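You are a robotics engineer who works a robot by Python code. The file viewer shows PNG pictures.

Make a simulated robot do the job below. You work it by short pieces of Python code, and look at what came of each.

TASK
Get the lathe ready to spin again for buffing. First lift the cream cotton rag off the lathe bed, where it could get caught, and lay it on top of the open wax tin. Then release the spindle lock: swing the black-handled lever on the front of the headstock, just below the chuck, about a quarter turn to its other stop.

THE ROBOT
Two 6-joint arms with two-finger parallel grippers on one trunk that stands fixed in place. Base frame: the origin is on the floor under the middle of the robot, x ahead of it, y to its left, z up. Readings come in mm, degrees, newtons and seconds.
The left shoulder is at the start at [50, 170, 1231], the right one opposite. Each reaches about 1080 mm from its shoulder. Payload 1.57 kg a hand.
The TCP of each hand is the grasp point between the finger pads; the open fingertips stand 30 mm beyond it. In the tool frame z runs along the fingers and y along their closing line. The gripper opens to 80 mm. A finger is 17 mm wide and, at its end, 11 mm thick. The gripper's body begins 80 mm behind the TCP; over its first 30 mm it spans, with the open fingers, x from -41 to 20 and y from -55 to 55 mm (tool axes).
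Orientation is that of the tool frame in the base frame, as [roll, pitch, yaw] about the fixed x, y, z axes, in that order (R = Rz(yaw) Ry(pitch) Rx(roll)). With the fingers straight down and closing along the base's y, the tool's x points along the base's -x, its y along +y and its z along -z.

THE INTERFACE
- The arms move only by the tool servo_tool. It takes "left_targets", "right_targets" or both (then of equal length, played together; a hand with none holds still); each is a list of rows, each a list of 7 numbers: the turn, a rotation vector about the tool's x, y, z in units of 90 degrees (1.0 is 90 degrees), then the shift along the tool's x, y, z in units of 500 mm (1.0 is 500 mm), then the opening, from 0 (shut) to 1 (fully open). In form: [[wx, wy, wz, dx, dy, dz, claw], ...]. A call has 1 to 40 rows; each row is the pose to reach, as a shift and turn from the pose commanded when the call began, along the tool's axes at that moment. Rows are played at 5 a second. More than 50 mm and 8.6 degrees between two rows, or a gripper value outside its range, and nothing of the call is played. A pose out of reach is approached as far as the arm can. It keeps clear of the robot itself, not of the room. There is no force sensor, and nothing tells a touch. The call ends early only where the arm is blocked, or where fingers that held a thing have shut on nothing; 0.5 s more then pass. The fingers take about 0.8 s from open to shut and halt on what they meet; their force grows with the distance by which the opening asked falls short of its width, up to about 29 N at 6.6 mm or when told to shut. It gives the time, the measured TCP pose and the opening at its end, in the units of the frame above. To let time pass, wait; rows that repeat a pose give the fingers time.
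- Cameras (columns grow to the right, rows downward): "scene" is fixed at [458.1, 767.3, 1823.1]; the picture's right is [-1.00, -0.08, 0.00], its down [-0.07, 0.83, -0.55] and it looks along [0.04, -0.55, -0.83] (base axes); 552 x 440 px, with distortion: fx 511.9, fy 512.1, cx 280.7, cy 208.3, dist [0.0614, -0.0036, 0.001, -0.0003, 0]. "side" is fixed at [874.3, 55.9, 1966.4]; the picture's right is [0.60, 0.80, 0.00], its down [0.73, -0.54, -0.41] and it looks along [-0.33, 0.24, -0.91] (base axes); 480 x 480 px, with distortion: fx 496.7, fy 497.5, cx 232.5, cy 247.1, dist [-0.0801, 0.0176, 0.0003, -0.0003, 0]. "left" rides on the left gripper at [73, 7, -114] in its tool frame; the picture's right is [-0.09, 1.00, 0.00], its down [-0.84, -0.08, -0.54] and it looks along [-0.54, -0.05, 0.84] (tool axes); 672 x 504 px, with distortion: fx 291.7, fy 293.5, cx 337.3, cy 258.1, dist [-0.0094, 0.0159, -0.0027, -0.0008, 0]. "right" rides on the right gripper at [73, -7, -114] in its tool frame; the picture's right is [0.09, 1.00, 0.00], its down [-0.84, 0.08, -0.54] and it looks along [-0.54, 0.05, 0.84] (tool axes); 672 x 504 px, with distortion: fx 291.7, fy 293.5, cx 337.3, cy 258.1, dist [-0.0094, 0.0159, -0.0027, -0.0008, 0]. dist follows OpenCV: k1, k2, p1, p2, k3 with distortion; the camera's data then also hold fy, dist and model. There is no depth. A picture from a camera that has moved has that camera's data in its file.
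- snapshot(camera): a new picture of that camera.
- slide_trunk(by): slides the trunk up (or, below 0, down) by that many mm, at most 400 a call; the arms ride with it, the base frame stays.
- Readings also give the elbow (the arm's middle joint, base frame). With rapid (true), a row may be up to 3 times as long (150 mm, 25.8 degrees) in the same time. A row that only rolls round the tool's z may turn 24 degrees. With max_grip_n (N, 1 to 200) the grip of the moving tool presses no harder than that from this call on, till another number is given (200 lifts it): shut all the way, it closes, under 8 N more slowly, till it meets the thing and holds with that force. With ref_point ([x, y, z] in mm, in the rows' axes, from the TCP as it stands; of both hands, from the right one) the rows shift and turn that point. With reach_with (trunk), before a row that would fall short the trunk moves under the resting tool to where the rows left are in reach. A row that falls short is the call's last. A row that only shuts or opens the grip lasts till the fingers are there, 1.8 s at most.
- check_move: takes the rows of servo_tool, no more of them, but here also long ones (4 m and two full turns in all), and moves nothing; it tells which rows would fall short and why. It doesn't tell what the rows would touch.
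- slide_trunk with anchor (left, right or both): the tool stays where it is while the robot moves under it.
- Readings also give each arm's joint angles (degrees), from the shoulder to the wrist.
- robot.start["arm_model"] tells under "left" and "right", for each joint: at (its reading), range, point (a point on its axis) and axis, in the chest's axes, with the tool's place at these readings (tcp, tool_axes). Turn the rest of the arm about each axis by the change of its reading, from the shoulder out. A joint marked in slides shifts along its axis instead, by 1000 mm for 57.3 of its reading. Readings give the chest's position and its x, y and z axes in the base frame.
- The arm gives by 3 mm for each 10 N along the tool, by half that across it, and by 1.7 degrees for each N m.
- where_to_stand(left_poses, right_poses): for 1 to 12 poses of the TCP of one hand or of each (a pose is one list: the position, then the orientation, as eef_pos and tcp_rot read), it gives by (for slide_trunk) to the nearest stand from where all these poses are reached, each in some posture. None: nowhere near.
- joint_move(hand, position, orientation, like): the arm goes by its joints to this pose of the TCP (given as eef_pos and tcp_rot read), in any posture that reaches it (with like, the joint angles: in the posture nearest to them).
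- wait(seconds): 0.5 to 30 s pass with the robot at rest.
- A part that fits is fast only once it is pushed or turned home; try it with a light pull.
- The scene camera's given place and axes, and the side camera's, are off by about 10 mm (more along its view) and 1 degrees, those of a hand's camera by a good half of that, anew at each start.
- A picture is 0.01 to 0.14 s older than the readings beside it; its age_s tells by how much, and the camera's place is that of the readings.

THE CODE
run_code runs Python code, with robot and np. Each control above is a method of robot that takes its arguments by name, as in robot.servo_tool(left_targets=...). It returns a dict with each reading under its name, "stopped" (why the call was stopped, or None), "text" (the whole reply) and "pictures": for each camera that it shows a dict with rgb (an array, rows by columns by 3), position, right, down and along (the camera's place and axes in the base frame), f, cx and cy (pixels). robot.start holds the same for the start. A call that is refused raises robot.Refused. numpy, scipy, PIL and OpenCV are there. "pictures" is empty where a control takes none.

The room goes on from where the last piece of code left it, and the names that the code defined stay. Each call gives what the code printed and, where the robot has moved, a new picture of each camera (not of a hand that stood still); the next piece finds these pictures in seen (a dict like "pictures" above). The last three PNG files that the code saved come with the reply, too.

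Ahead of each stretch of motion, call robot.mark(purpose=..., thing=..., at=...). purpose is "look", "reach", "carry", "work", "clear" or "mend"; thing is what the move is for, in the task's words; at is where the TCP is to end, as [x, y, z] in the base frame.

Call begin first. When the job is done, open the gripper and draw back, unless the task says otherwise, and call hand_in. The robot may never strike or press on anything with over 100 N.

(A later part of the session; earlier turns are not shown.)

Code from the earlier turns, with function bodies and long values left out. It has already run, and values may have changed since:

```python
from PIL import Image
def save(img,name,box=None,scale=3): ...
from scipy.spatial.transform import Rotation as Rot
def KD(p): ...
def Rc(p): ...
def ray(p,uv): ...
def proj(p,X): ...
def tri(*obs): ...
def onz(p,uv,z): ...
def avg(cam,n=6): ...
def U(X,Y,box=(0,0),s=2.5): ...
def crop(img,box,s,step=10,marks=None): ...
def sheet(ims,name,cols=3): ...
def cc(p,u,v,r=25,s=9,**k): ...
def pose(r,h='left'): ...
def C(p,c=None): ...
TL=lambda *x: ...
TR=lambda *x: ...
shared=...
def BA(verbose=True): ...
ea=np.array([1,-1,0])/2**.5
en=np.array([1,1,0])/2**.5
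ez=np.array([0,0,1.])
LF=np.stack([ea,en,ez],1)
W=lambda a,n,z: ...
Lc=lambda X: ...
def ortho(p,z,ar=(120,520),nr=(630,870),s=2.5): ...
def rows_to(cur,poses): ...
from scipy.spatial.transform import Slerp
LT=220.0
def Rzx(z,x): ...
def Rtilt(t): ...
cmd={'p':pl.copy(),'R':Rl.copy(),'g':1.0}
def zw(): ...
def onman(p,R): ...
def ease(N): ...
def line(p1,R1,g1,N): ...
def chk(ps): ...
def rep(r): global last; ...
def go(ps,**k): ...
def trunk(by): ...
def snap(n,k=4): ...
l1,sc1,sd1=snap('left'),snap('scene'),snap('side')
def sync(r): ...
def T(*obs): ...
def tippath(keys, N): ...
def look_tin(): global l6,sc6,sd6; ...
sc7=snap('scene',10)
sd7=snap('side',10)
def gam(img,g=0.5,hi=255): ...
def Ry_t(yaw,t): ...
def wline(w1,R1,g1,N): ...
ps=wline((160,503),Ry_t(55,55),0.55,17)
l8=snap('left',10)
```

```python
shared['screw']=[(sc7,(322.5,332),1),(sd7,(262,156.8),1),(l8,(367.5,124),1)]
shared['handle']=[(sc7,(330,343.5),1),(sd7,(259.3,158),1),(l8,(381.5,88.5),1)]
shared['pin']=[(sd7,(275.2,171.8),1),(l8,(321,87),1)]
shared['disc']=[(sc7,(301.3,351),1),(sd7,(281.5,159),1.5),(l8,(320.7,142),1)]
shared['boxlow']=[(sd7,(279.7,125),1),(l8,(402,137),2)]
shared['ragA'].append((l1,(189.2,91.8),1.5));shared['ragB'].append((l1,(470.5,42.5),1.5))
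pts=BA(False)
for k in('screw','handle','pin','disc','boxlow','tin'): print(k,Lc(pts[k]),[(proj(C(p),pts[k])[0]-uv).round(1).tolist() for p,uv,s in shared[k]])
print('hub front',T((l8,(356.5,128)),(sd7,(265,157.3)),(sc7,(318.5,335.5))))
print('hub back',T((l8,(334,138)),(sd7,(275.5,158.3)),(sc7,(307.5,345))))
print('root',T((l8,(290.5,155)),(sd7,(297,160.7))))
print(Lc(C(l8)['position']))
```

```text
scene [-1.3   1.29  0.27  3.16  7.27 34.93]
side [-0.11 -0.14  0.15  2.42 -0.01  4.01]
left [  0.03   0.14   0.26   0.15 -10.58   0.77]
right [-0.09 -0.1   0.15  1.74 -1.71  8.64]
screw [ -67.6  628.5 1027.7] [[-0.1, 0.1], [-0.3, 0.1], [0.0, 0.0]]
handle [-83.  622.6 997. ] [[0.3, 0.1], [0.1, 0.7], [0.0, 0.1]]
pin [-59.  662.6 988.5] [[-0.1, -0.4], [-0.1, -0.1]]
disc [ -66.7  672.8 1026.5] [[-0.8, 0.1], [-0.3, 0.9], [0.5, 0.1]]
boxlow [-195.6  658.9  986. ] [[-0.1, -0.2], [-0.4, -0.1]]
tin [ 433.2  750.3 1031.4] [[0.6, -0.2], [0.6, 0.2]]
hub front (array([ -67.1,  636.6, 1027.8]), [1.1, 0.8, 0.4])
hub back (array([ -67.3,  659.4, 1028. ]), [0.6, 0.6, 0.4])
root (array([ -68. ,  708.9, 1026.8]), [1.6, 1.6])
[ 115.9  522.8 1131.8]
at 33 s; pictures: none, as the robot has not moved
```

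```python
sync(last)
AX=np.array([-67.3,1027.5]);RB=34.3;NB=622.6;PH0=-27.2;OFF=17.0
def rad(ph): ph=np.radians(ph);return np.sin(ph)*ea-np.cos(ph)*ez
def bulb(ph): return W(AX[0],NB,AX[1])+RB*rad(ph)
def hax(ph): return 0.69*rad(ph)-0.72*en
def gpose(G,ph,zwr,yaw=62):
    t=np.degrees(np.arccos((zwr-G[2])/(LT+OFF)));z=Ry_t(yaw,t)[:,2]
    y=np.cross(z,hax(ph));y/=np.linalg.norm(y);R=np.stack([np.cross(y,z),y,z],1)
    return G-OFF*z,R
def fpts(p,R,w):
    P=[(x,s*(w/2+y),z) for x in(-8.5,0,8.5) for s in(-1,1) for y in(0,6,12) for z in np.arange(-80,31,5)]
    P+=[(x,y,z) for x in(-41,0,20) for y in(-55,0,55) for z in(-80,-110)]
    return p+np.array(P)@R.T
def dcyl(P,c0,c1,r):
    u=c1-c0;L=np.linalg.norm(u);u/=L;s=(P-c0)@u;rr=np.linalg.norm(P-c0-np.outer(s,u),axis=1)
    return np.hypot(np.maximum(rr-r,0),np.maximum(np.maximum(-s,s-L),0)).min().round(1)
def clear(p,R,w,ph):
    P=fpts(p,R,w);c=lambda n:W(AX[0],n,AX[1]);wr=p-LT*R[:,2]
    return dict(screw=dcyl(P,c(627),c(637),5.5),hub=dcyl(P,c(636),c(660),12.5),disc=dcyl(P,c(667),c(679),23),pin0=dcyl(P,c(662.6),c(662.6)+41*rad(12),6),pin=dcyl(P,c(662.6),c(662.6)+41*rad(ph+39),6),rad=np.hypot(wr[0]-50,wr[1]-170).round())
ZW=zw()-128;print(ZW)
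fm=lambda d:' '.join(f'{k} {v}' for k,v in d.items())
for ph in(-125,-110,-90,-70,-50,PH0,-5,15,40,63,72):
    p,R=gpose(bulb(ph),ph,ZW);print(ph,(R[:,0]@LF).round(2),fm(clear(p,R,19,ph)),'| open',fm(clear(p,R,44,ph)))
print((cmd['R'][:,0]@LF).round(2))
for dz in(0,-60,-90,-128): print(fm(clear(cmd['p']+[0,0,dz],cmd['R'],44,PH0)))
```

```text
1135.796338673143
-125 [-0.57 -0.72  0.4 ] screw 14.7 hub 16.7 disc 31.5 pin0 39.9 pin 25.7 rad 408.0 | open screw 16.5 hub 21.1 disc 31.6 pin0 44.4 pin 30.2 rad 408.0
-110 [-0.56 -0.78  0.29] screw 12.9 hub 16.2 disc 33.1 pin0 39.6 pin 27.1 rad 406.0 | open screw 15.8 hub 20.8 disc 33.2 pin0 43.9 pin 32.1 rad 406.0
-90 [-0.52 -0.85  0.11] screw 10.3 hub 15.2 disc 34.7 pin0 38.5 pin 26.5 rad 405.0 | open screw 14.8 hub 19.8 disc 35.2 pin0 41.4 pin 28.5 rad 405.0
-70 [-0.43 -0.9  -0.08] screw 8.9 hub 14.0 disc 36.2 pin0 36.4 pin 25.3 rad 406.0 | open screw 15.7 hub 18.6 disc 37.3 pin0 36.5 pin 25.4 rad 406.0
-50 [-0.29 -0.92 -0.27] screw 8.8 hub 13.4 disc 37.1 pin0 30.1 pin 23.4 rad 409.0 | open screw 17.8 hub 18.5 disc 38.9 pin0 27.7 pin 23.2 rad 409.0
-27.2 [-0.1  -0.88 -0.46] screw 8.7 hub 14.3 disc 35.5 pin0 21.8 pin 21.8 rad 414.0 | open screw 14.2 hub 18.9 disc 36.0 pin0 19.6 pin 19.6 rad 414.0
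-5 [ 0.07 -0.81 -0.59] screw 11.8 hub 15.7 disc 33.6 pin0 15.4 pin 20.6 rad 420.0 | open screw 14.7 hub 20.4 disc 33.7 pin0 14.6 pin 17.0 rad 420.0
15 [ 0.18 -0.72 -0.67] screw 14.8 hub 16.6 disc 31.5 pin0 12.1 pin 20.3 rad 425.0 | open screw 16.0 hub 21.1 disc 31.5 pin0 12.0 pin 17.1 rad 425.0
40 [ 0.24 -0.64 -0.74] screw 14.8 hub 15.0 disc 28.0 pin0 16.5 pin 22.1 rad 431.0 | open screw 15.2 hub 19.1 disc 28.0 pin0 16.5 pin 20.7 rad 431.0
63 [ 0.21 -0.6  -0.77] screw 9.6 hub 11.1 disc 25.7 pin0 24.2 pin 26.2 rad 436.0 | open screw 10.1 hub 18.3 disc 25.7 pin0 24.6 pin 26.2 rad 436.0
72 [ 0.18 -0.61 -0.77] screw 8.2 hub 10.3 disc 25.3 pin0 26.7 pin 26.6 rad 437.0 | open screw 9.2 hub 17.9 disc 25.3 pin0 27.4 pin 27.7 rad 437.0
[ 0.47 -0.33 -0.82]
screw 97.3 hub 93.9 disc 96.2 pin0 112.2 pin 112.2 rad 422.0
screw 56.2 hub 54.6 disc 60.7 pin0 74.9 pin 74.9 rad 422.0
screw 43.2 hub 43.5 disc 51.7 pin0 64.7 pin 64.7 rad 422.0
screw 50.1 hub 49.2 disc 56.1 pin0 57.3 pin 57.4 rad 422.0
at 33 s; pictures: none, as the robot has not moved
```

```python
r=trunk(-128);sync(r)
pg,Rg=gpose(bulb(PH0),PH0,zw())
pp,Rp=gpose(bulb(PH0)-38*Rg[:,2],PH0,zw())
w=Lc(pp-LT*Rp[:,2])
ps=wline(w,Rp,0.55,11)
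for p,R,g in ps[1::2]: print(fm(clear(p,R,44,PH0)),'bulb',(np.linalg.norm(fpts(p,R,44)-bulb(PH0),axis=1).min()-10).round())
if not r['stopped'] and 'every row' in chk(ps):
    r=go(ps)
    l9=snap('left',5)
    m=proj(C(l9),[pts['screw'],pts['handle'],pts['pin']]);print(m)
    crop(gam(l9['rgb'],0.7),(150,90,480,370),4,step=20,marks=m).save('a.png')
```

```text
t 34.5 stopped None TCP(a,n,z) [  12.1  605.9 1009.8] err [1.6 0.7 0.5] rot err [-0.18 -0.1  -0.06] open 44.7 q [9.9, 0.0, 0.4, 0.9, -55.0, -89.8, 90.3] chest [1.9, 1.1, 1137.3]
screw 45.8 hub 45.6 disc 54.4 pin0 55.0 pin 55.1 rad 423.0 bulb 44.0
screw 34.5 hub 36.9 disc 49.0 pin0 47.0 pin 47.2 rad 421.0 bulb 35.0
screw 22.7 hub 30.0 disc 43.5 pin0 38.4 pin 38.5 rad 418.0 bulb 27.0
screw 17.3 hub 26.3 disc 40.5 pin0 32.1 pin 32.2 rad 415.0 bulb 23.0
screw 15.1 hub 20.6 disc 39.5 pin0 29.1 pin 29.1 rad 414.0 bulb 22.0
every row is in reach
t 37.6 stopped None TCP(a,n,z) [ -42.6  600.7 1027.5] err [ 0.1 -0.5 -0.1] rot err [-0.07 -0.23 -0.04] open 44.7 q [14.3, 0.0, 0.1, 0.5, -60.6, -92.2, 37.1] chest [1.9, 1.3, 1136.1]
[[354.29049093 275.15434247]
 [333.23897713 222.88220974]
 [288.81300665 269.32541194]]
at 38 s; pictures: scene, right, left, side, a.png
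```

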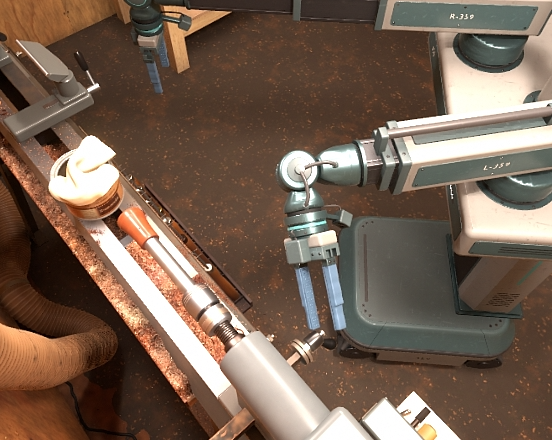

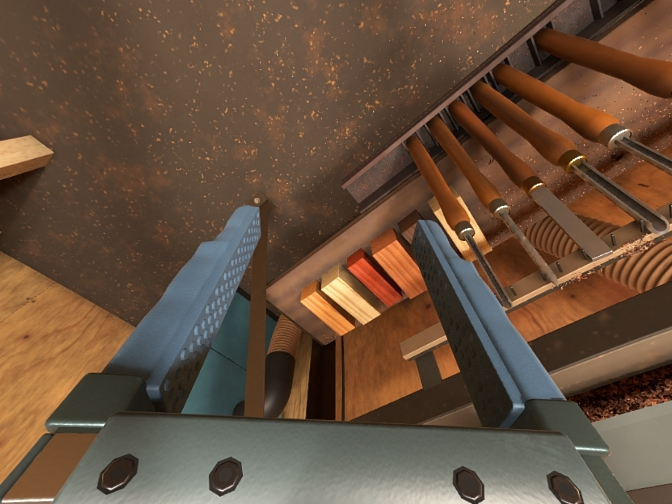

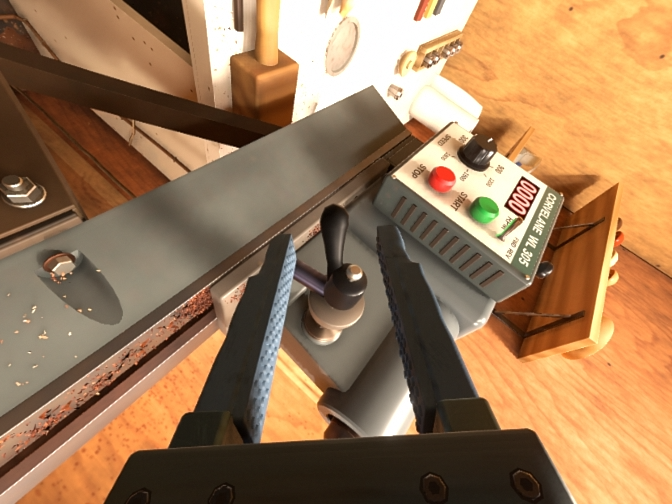

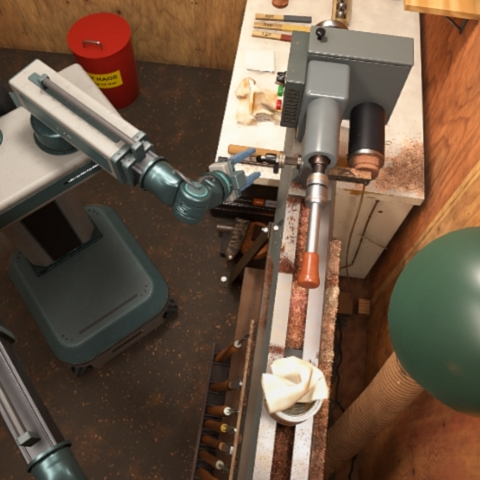

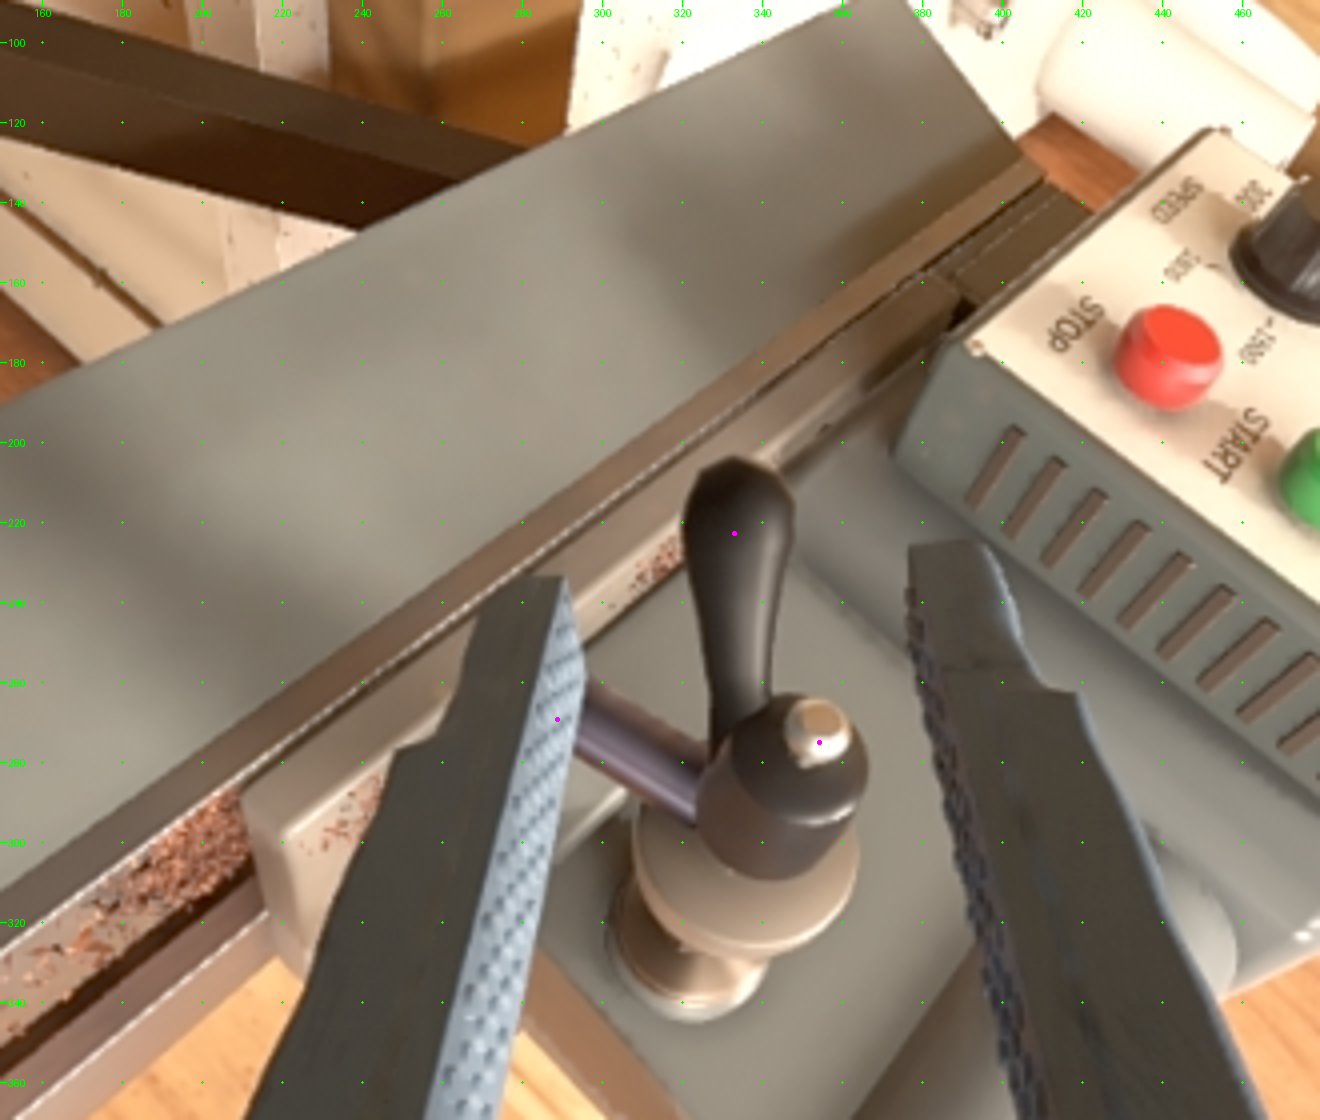

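```python
print('screw',T((l8,(368,123.5)),(l9,(354.3,269.5))))
print('bulb',T((l8,(381.5,88.5)),(l9,(334.5,219))))
print('hubfront',T((l8,(356.5,128)),(l9,(349.5,279))))
print('discfront',T((l8,(325,141)),(l9,(336,303))))
shared['screw'].append((l9,(354.3,270),1));shared['handle'].append((l9,(334.5,219),1));shared['boxlow'].append((l9,(391,175),2))
pts=BA(False)
for k in('screw','handle','pin','disc','boxlow','tin'): print(k,Lc(pts[k]),[(proj(C(p),pts[k])[0]-uv).round(1).tolist() for p,uv,s in shared[k]])
d=np.linalg.norm(pts['handle']-C(l9)['position']);print(d,28*d/292)
```

```text
screw (array([ -71.8,  630.4, 1025.1]), [0.1, 0.1])
bulb (array([-87. , 624.4, 994.6]), [0.5, 0.5])
hubfront (array([ -70.2,  639.7, 1025.7]), [0.2, 0.2])
discfront (array([ -66.3,  668.3, 1027.3]), [0.1, 0.1])
scene [-1.42  1.31  0.42  3.74  6.69 26.76]
side [-0.04 -0.05  0.17  1.9   0.48 -1.44]
left [  0.02   0.29   0.34  -0.16 -10.44   1.05]
right [-0.17 -0.19  0.18  1.97 -1.92  8.77]
screw [ -71.2  630.  1025.8] [[-0.1, 0.6], [-0.2, 0.1], [0.2, -0.4], [0.2, 0.3]]
handle [-86.6 623.8 995.3] [[0.4, 0.1], [0.0, 0.6], [0.3, 0.4], [-0.4, 0.1]]
pin [-61.9 664.3 986.8] [[-0.1, -0.2], [-0.1, -0.0]]
disc [ -69.7  674.7 1025.3] [[-0.9, 0.1], [-0.2, 0.9], [0.5, 0.1]]
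boxlow [-200.2  660.1  984.9] [[-0.3, -0.4], [-0.2, 0.2], [-0.8, 0.1]]
tin [ 434.1  751.9 1031.5] [[0.6, -0.2], [0.6, 0.2]]
183.42270766684004 17.588478817368223
at 38 s; pictures: none, as the robot has not moved
```

```python
AX=np.array([-70.7,1025.6]);RB=34.4;NB=624.0;PH0=-27.5
pg,Rg=gpose(bulb(PH0+4),PH0+4,zw())
ps=line(pg,Rg,0.5,7)
for p,R,g in ps[1::2]+ps[-1:]: print(fm(clear(p,R,80*g,PH0)))
ps+=[(ps[-1][0],ps[-1][1],0.0)]
if 'every row' in chk(ps):
    robot.mark(purpose='reach',thing='black-handled spindle lock lever',at=[float(x) for x in pg])
    r=go(ps,max_grip_n=20)
def look_lever(phs):
    global lA,scA,sdA
    lA=snap('left',4);scA=snap('scene');sdA=snap('side')
    P=[pts['screw']]+[bulb(ph) for ph in phs]+[W(AX[0],664.3,AX[1])+40*rad(ph+40.3) for ph in phs]
    crop(gam(lA['rgb'],0.7),(190,170,480,440),4,step=20,marks=proj(C(lA),P)).save('a.png')
    sheet([crop(gam(scA['rgb'],0.7),(270,290,360,380),7,marks=proj(C(scA),P)),crop(gam(sdA['rgb'],0.7),(225,120,315,210),7,marks=proj(C(sdA),P))],'b.png',2)
look_lever([PH0,PH0+4])
```

```text
screw 13.0 hub 19.2 disc 37.3 pin0 25.2 pin 25.3 rad 413.0
screw 12.1 hub 17.3 disc 34.3 pin0 17.8 pin 17.8 rad 414.0
screw 11.7 hub 16.9 disc 34.4 pin0 17.5 pin 17.5 rad 415.0
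screw 11.6 hub 16.9 disc 34.3 pin0 17.5 pin 17.4 rad 415.0
every row is in reach
t 40.8 stopped None TCP(a,n,z) [ -73.8  616.4 1004.4] err [-1.4 -1.2  0.2] rot err [-0.34  0.11  0.26] open 16.2 q [21.1, 0.0, 0.2, 0.6, -53.4, -86.9, 33.7] chest [1.2, -0.1, 1136.1]
at 41 s; pictures: scene, left, side, a.png, b.png
```

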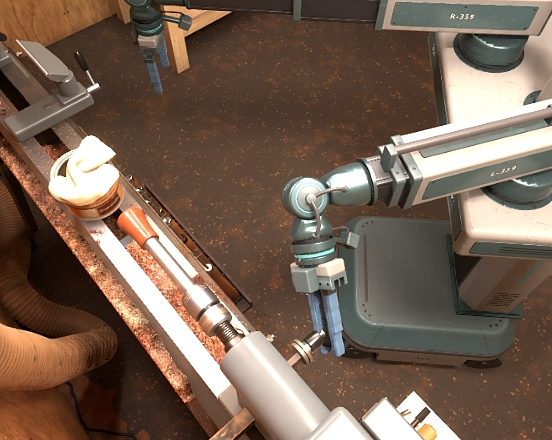

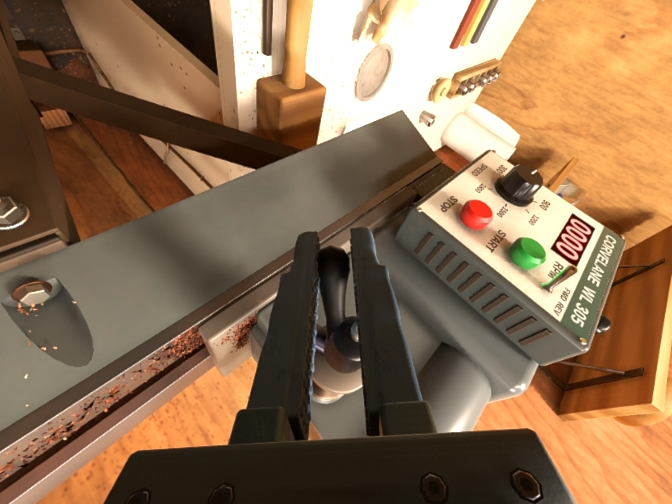

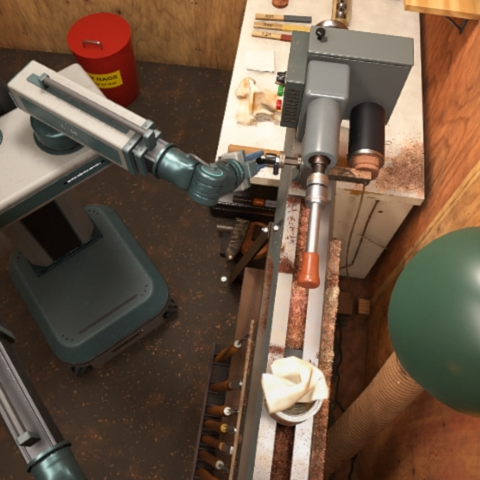

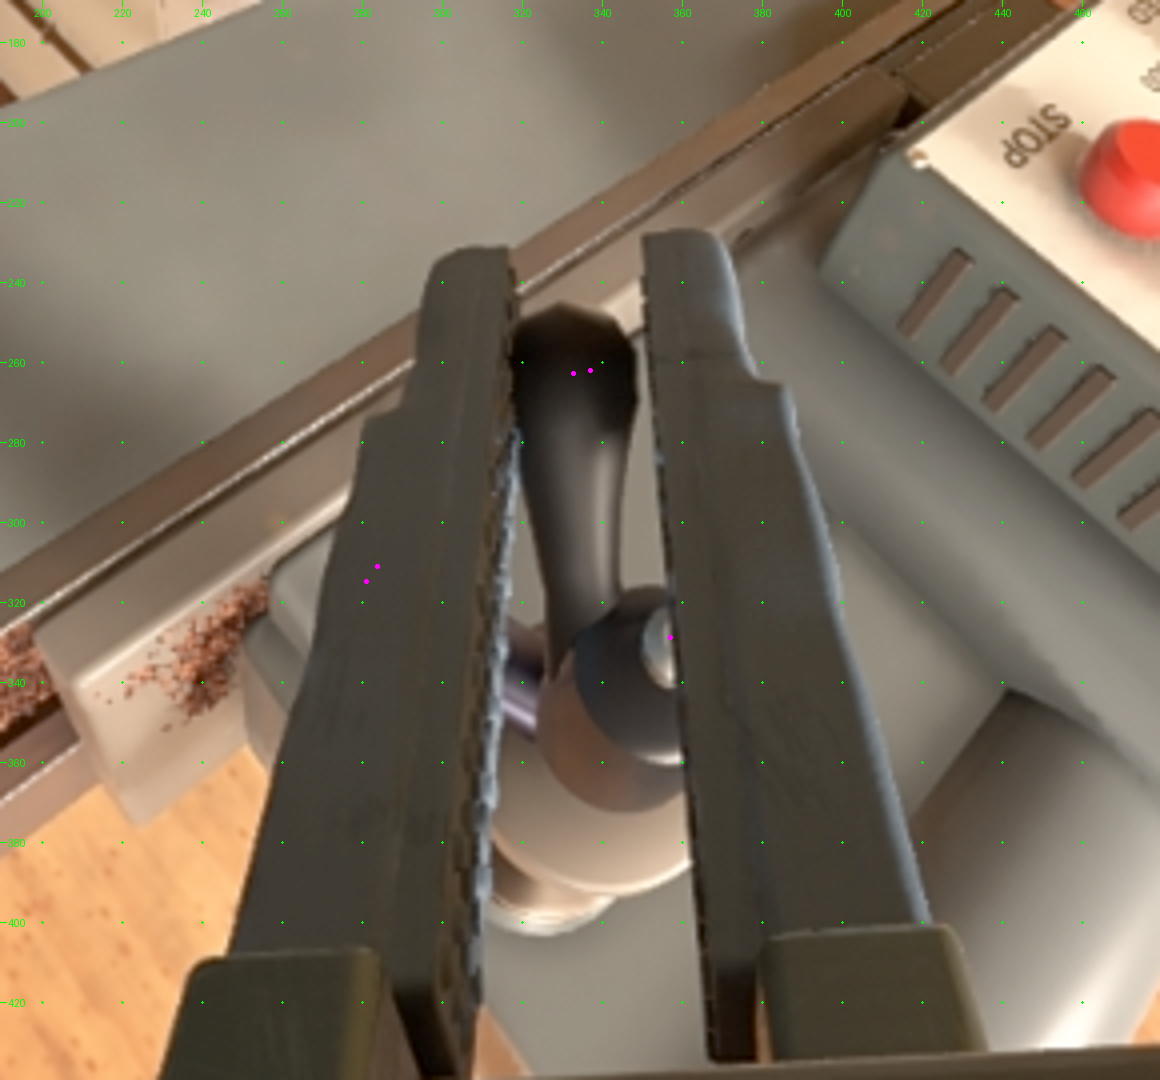

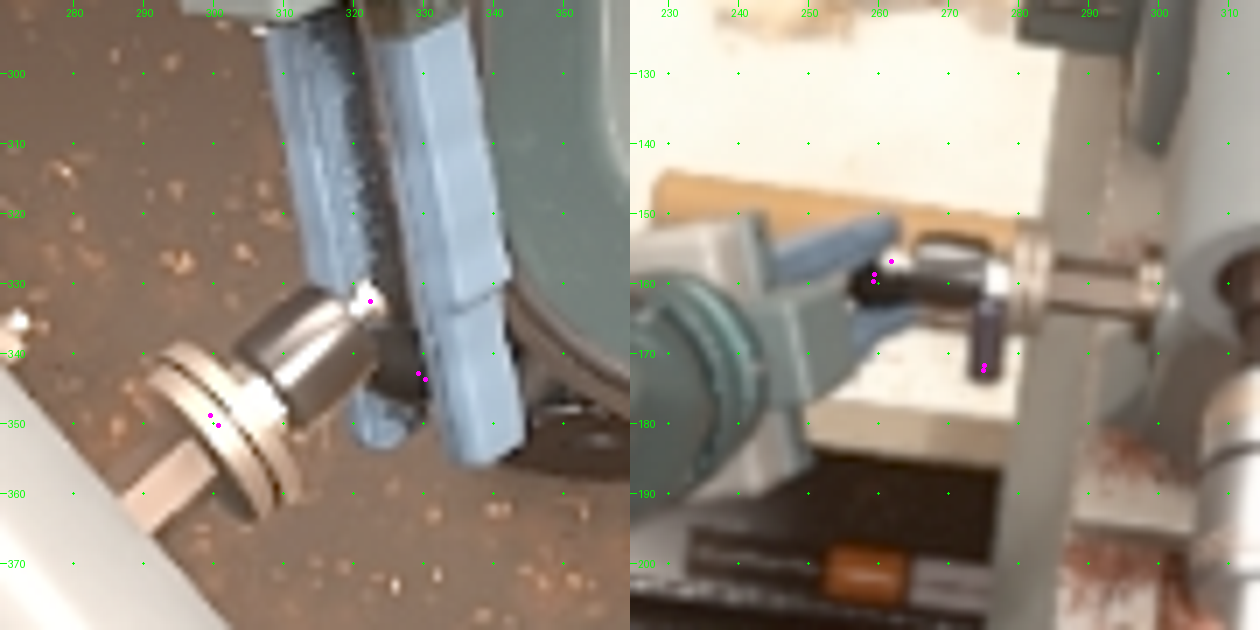

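```python
sdA0,scA0=sdA,scA
def arc(p0,p1,N,g=0.0):
    z=zw();return [(*gpose(bulb(p0+(p1-p0)*s),p0+(p1-p0)*s,z),g) for s in ease(N)]
robot.mark(purpose='work',thing='black-handled spindle lock lever',at=[float(x) for x in gpose(bulb(PH0+90),PH0+90,zw())[0]])
r=go(arc(PH0+4,PH0+12,4))
look_lever([PH0,PH0+12])
sheet([crop(gam(p['rgb'],0.7),(250,140,305,185),9) for p in(sd7,sdA0,sdA)]+[crop(gam(p['rgb'],0.9),(280,325,335,370),9) for p in(sc7,scA0,scA)],'c.png')
```

```text
t 41.8 stopped None TCP(a,n,z) [ -70.2  615.8 1003.4] err [-2.3 -1.8  0.7] rot err [-0.04 -0.36  0.65] open 16.2 q [20.9, 0.0, 0.2, 0.6, -53.0, -86.8, 38.3] chest [1.2, -0.2, 1136.2]
at 42 s; pictures: scene, left, side, a.png, b.png, c.png
```

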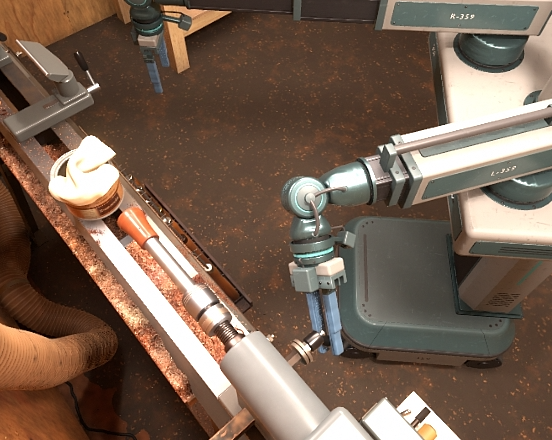

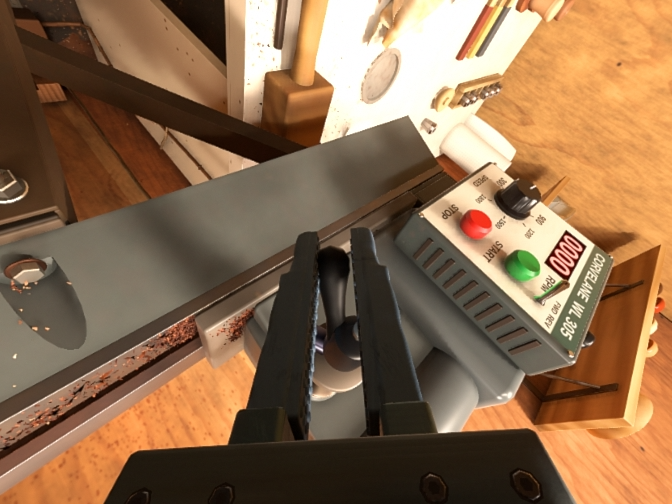

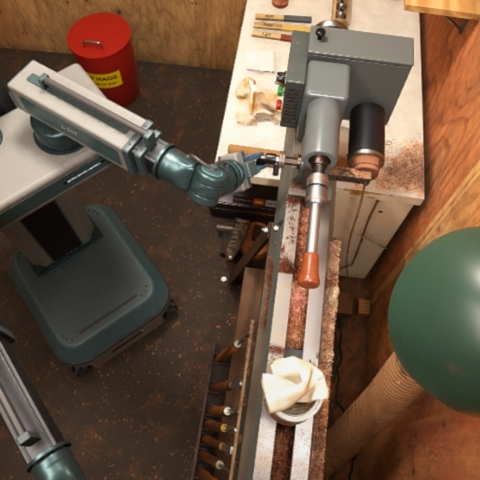

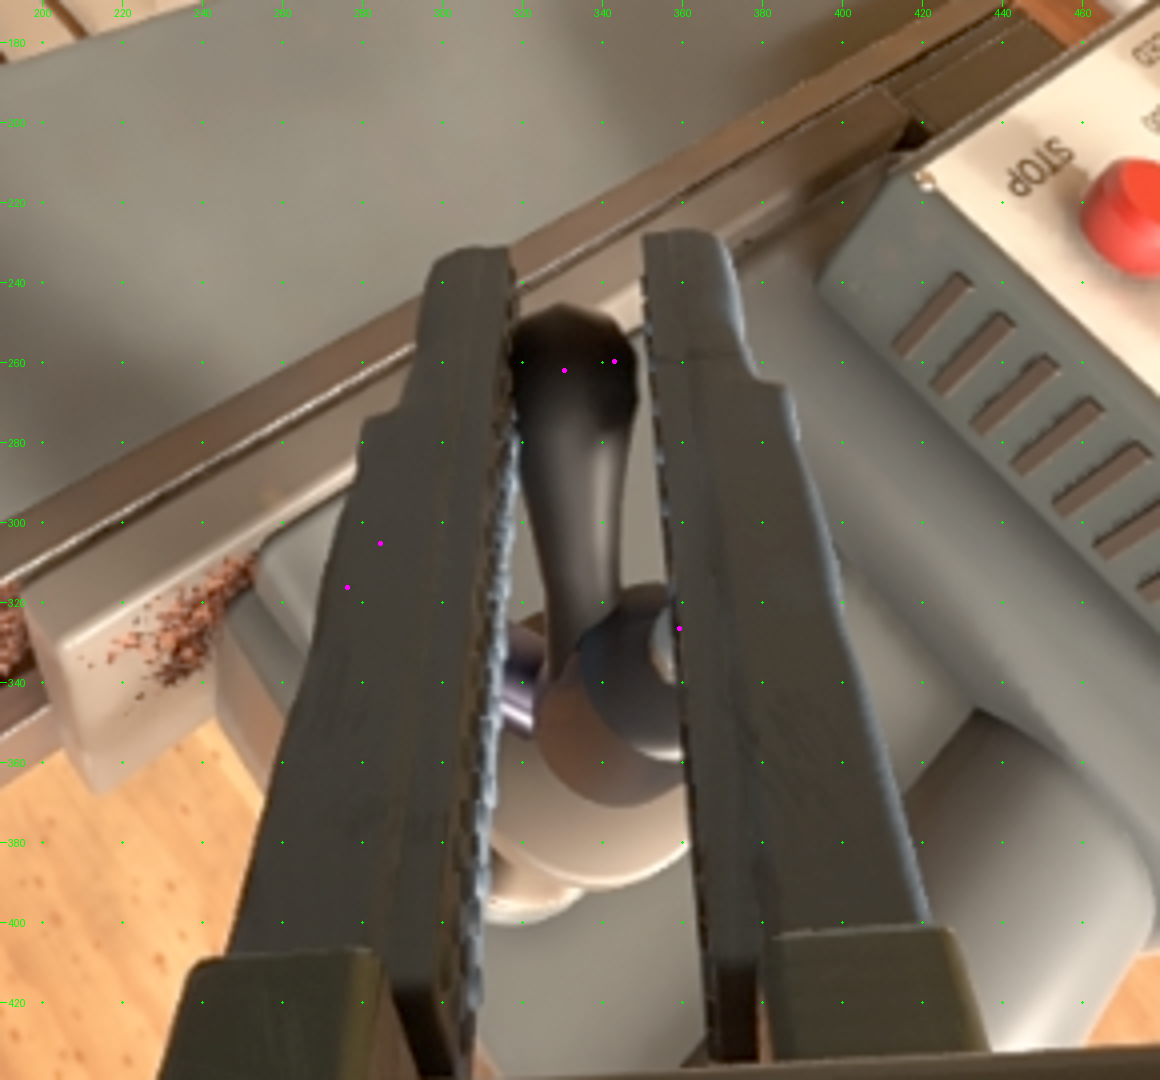

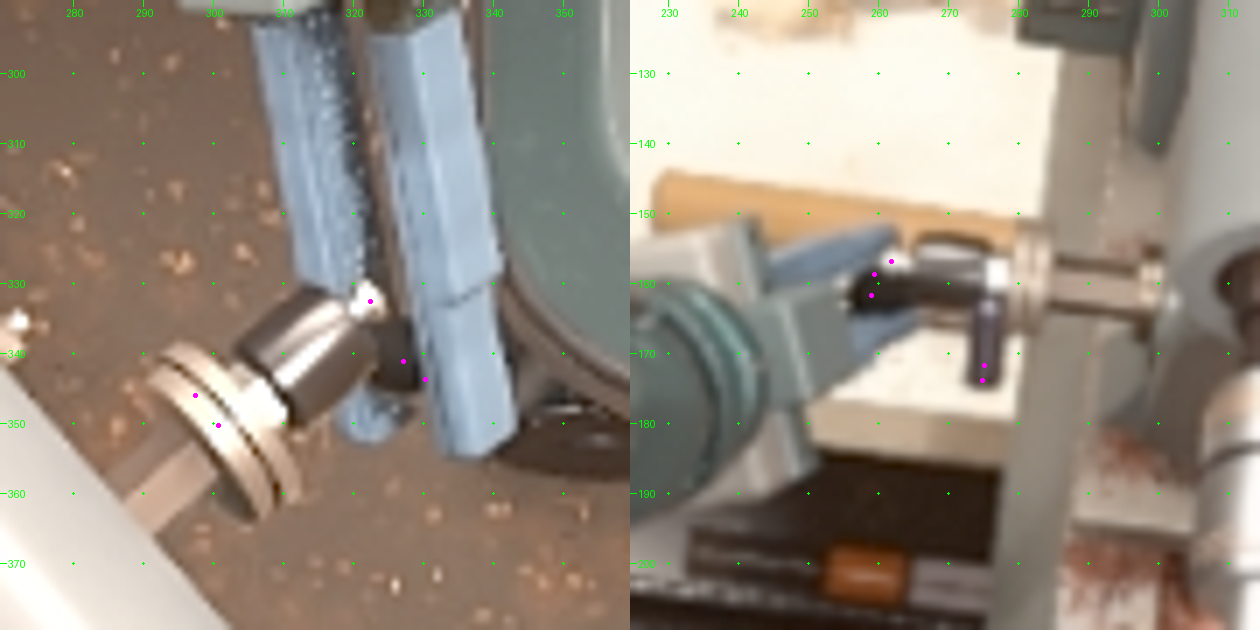

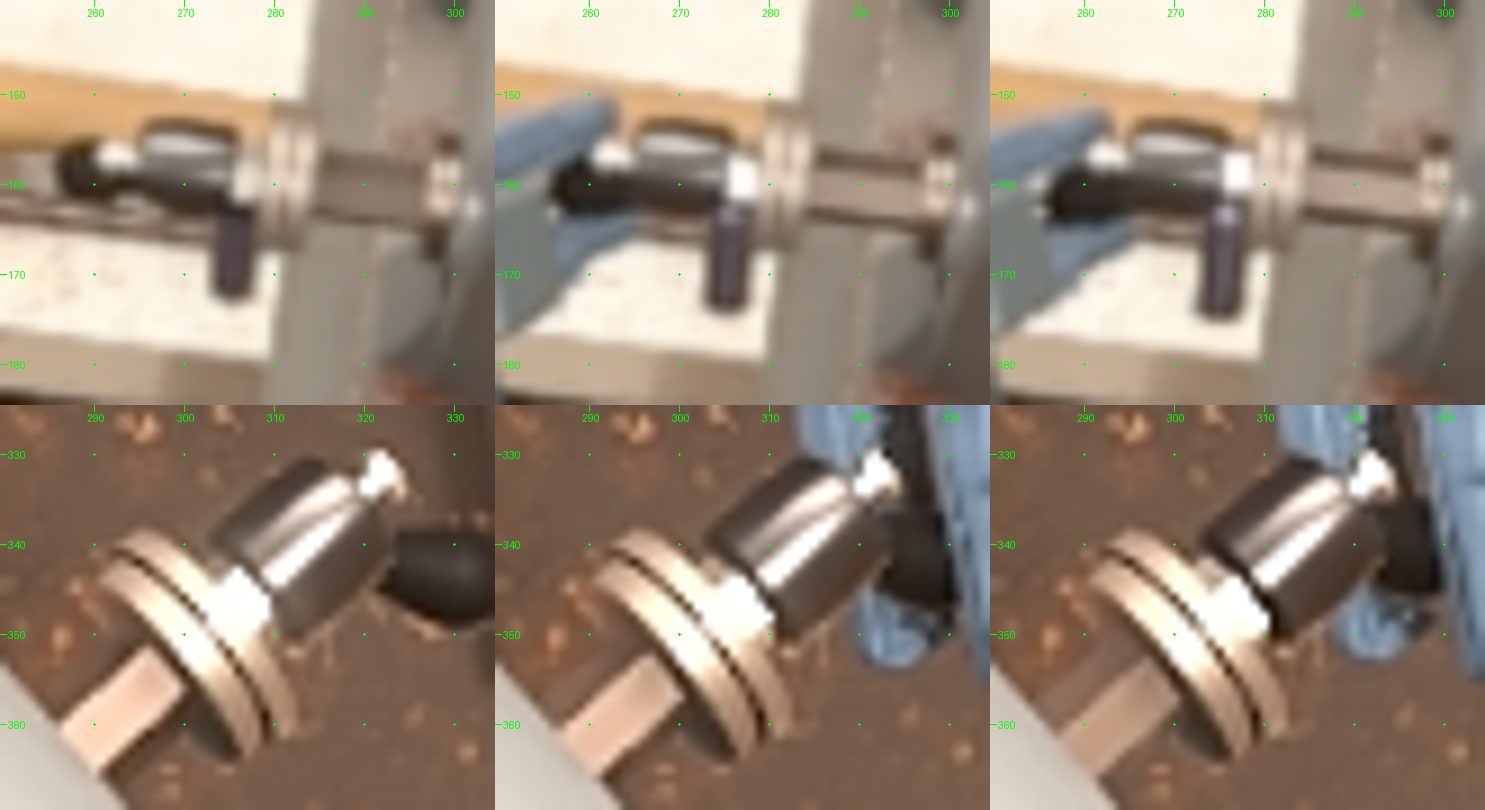

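```python
ps=arc(PH0+12,PH0+82,16)
if 'every row' in chk(ps):
    r=go(ps)
    look_lever([PH0,PH0+72,PH0+82,PH0+92])
```

```text
every row is in reach
t 45.3 stopped None TCP(a,n,z) [ -33.1  615.9 1014.4] err [-2.9 -1.4 -0.6] rot err [-0.08  0.13  0.21] open 15.6 q [15.3, 0.0, 0.6, 1.0, -56.5, -91.4, 65.6] chest [1.0, 0.3, 1136.1]
at 45 s; pictures: scene, left, side, a.png, b.png
```

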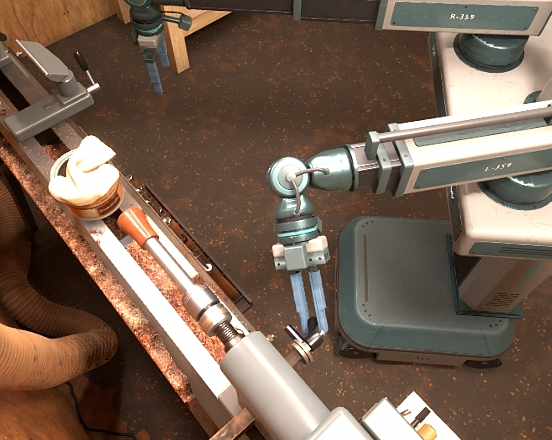

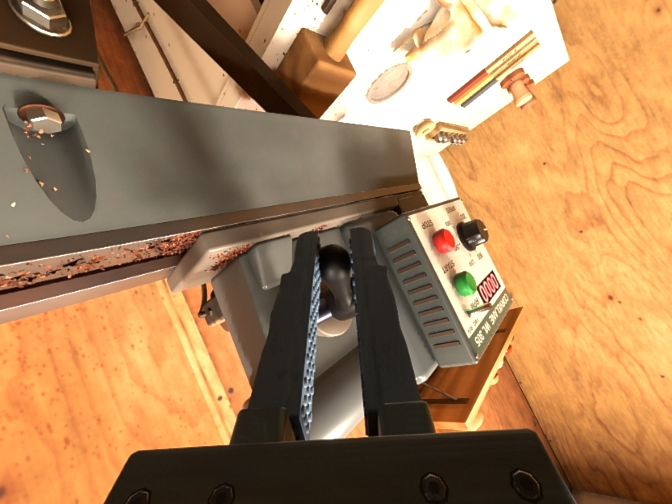

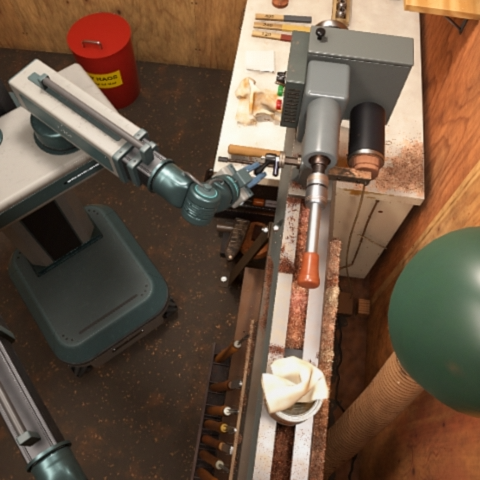

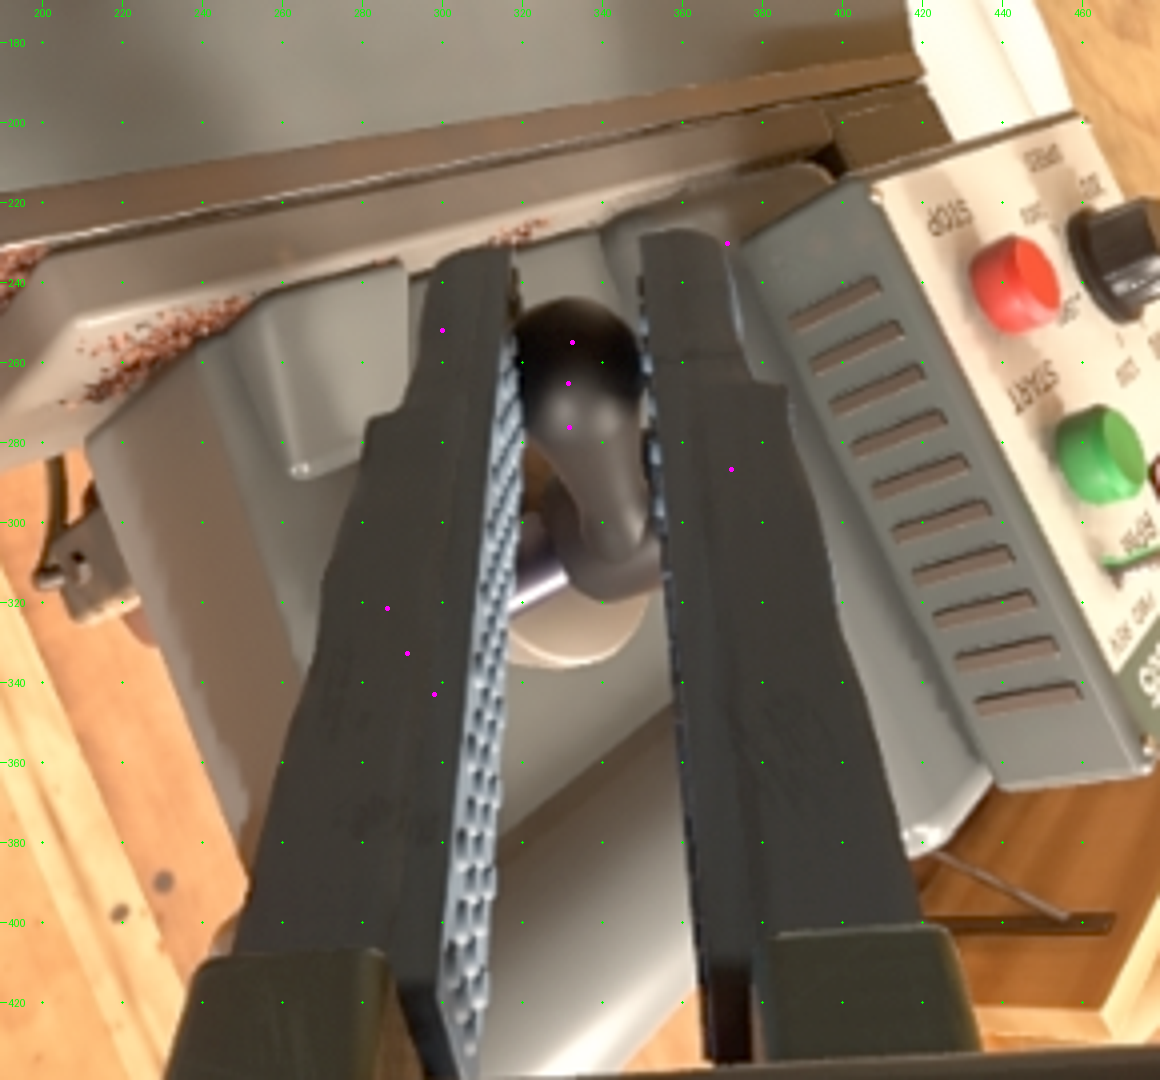

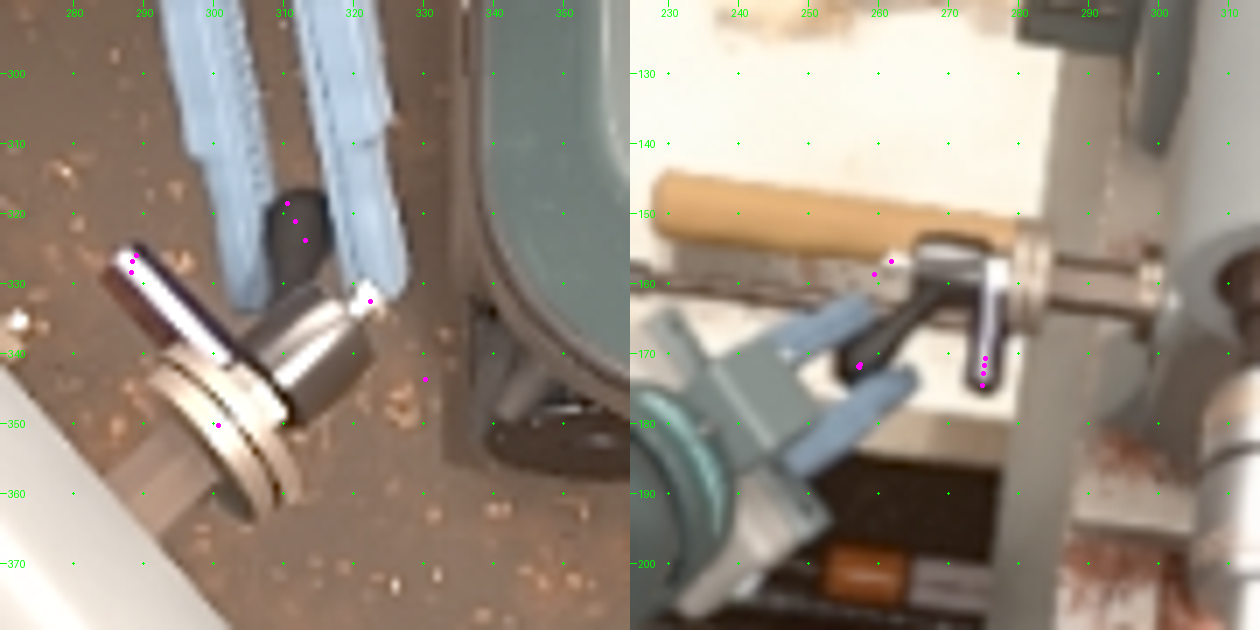

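```python
hist=[(lA,scA,sdA)]
r=go(arc(PH0+82,PH0+96,6))
look_lever([PH0+80,PH0+90,PH0+100]);hist.append((lA,scA,sdA))
def cmp():
    h=hist[-3:]
    sheet([crop(gam(p[0]['rgb'],0.7),(275,230,395,350),3.75,step=20) for p in h]+[crop(gam(p[2]['rgb'],0.7),(245,140,295,190),9) for p in h]+[crop(gam(p[1]['rgb'],0.9),(280,310,330,360),9) for p in h],'c.png',len(h))
cmp()
```

```text
t 46.9 stopped None TCP(a,n,z) [ -31.1  617.3 1019.7] err [-5.2  0.1 -2.1] rot err [-0.28  0.59 -0.3 ] open 15.2 q [14.5, 0.0, 0.8, 1.2, -58.2, -92.6, 65.6] chest [0.7, 1.9, 1135.9]
at 47 s; pictures: scene, left, side, a.png, b.png, c.png
```

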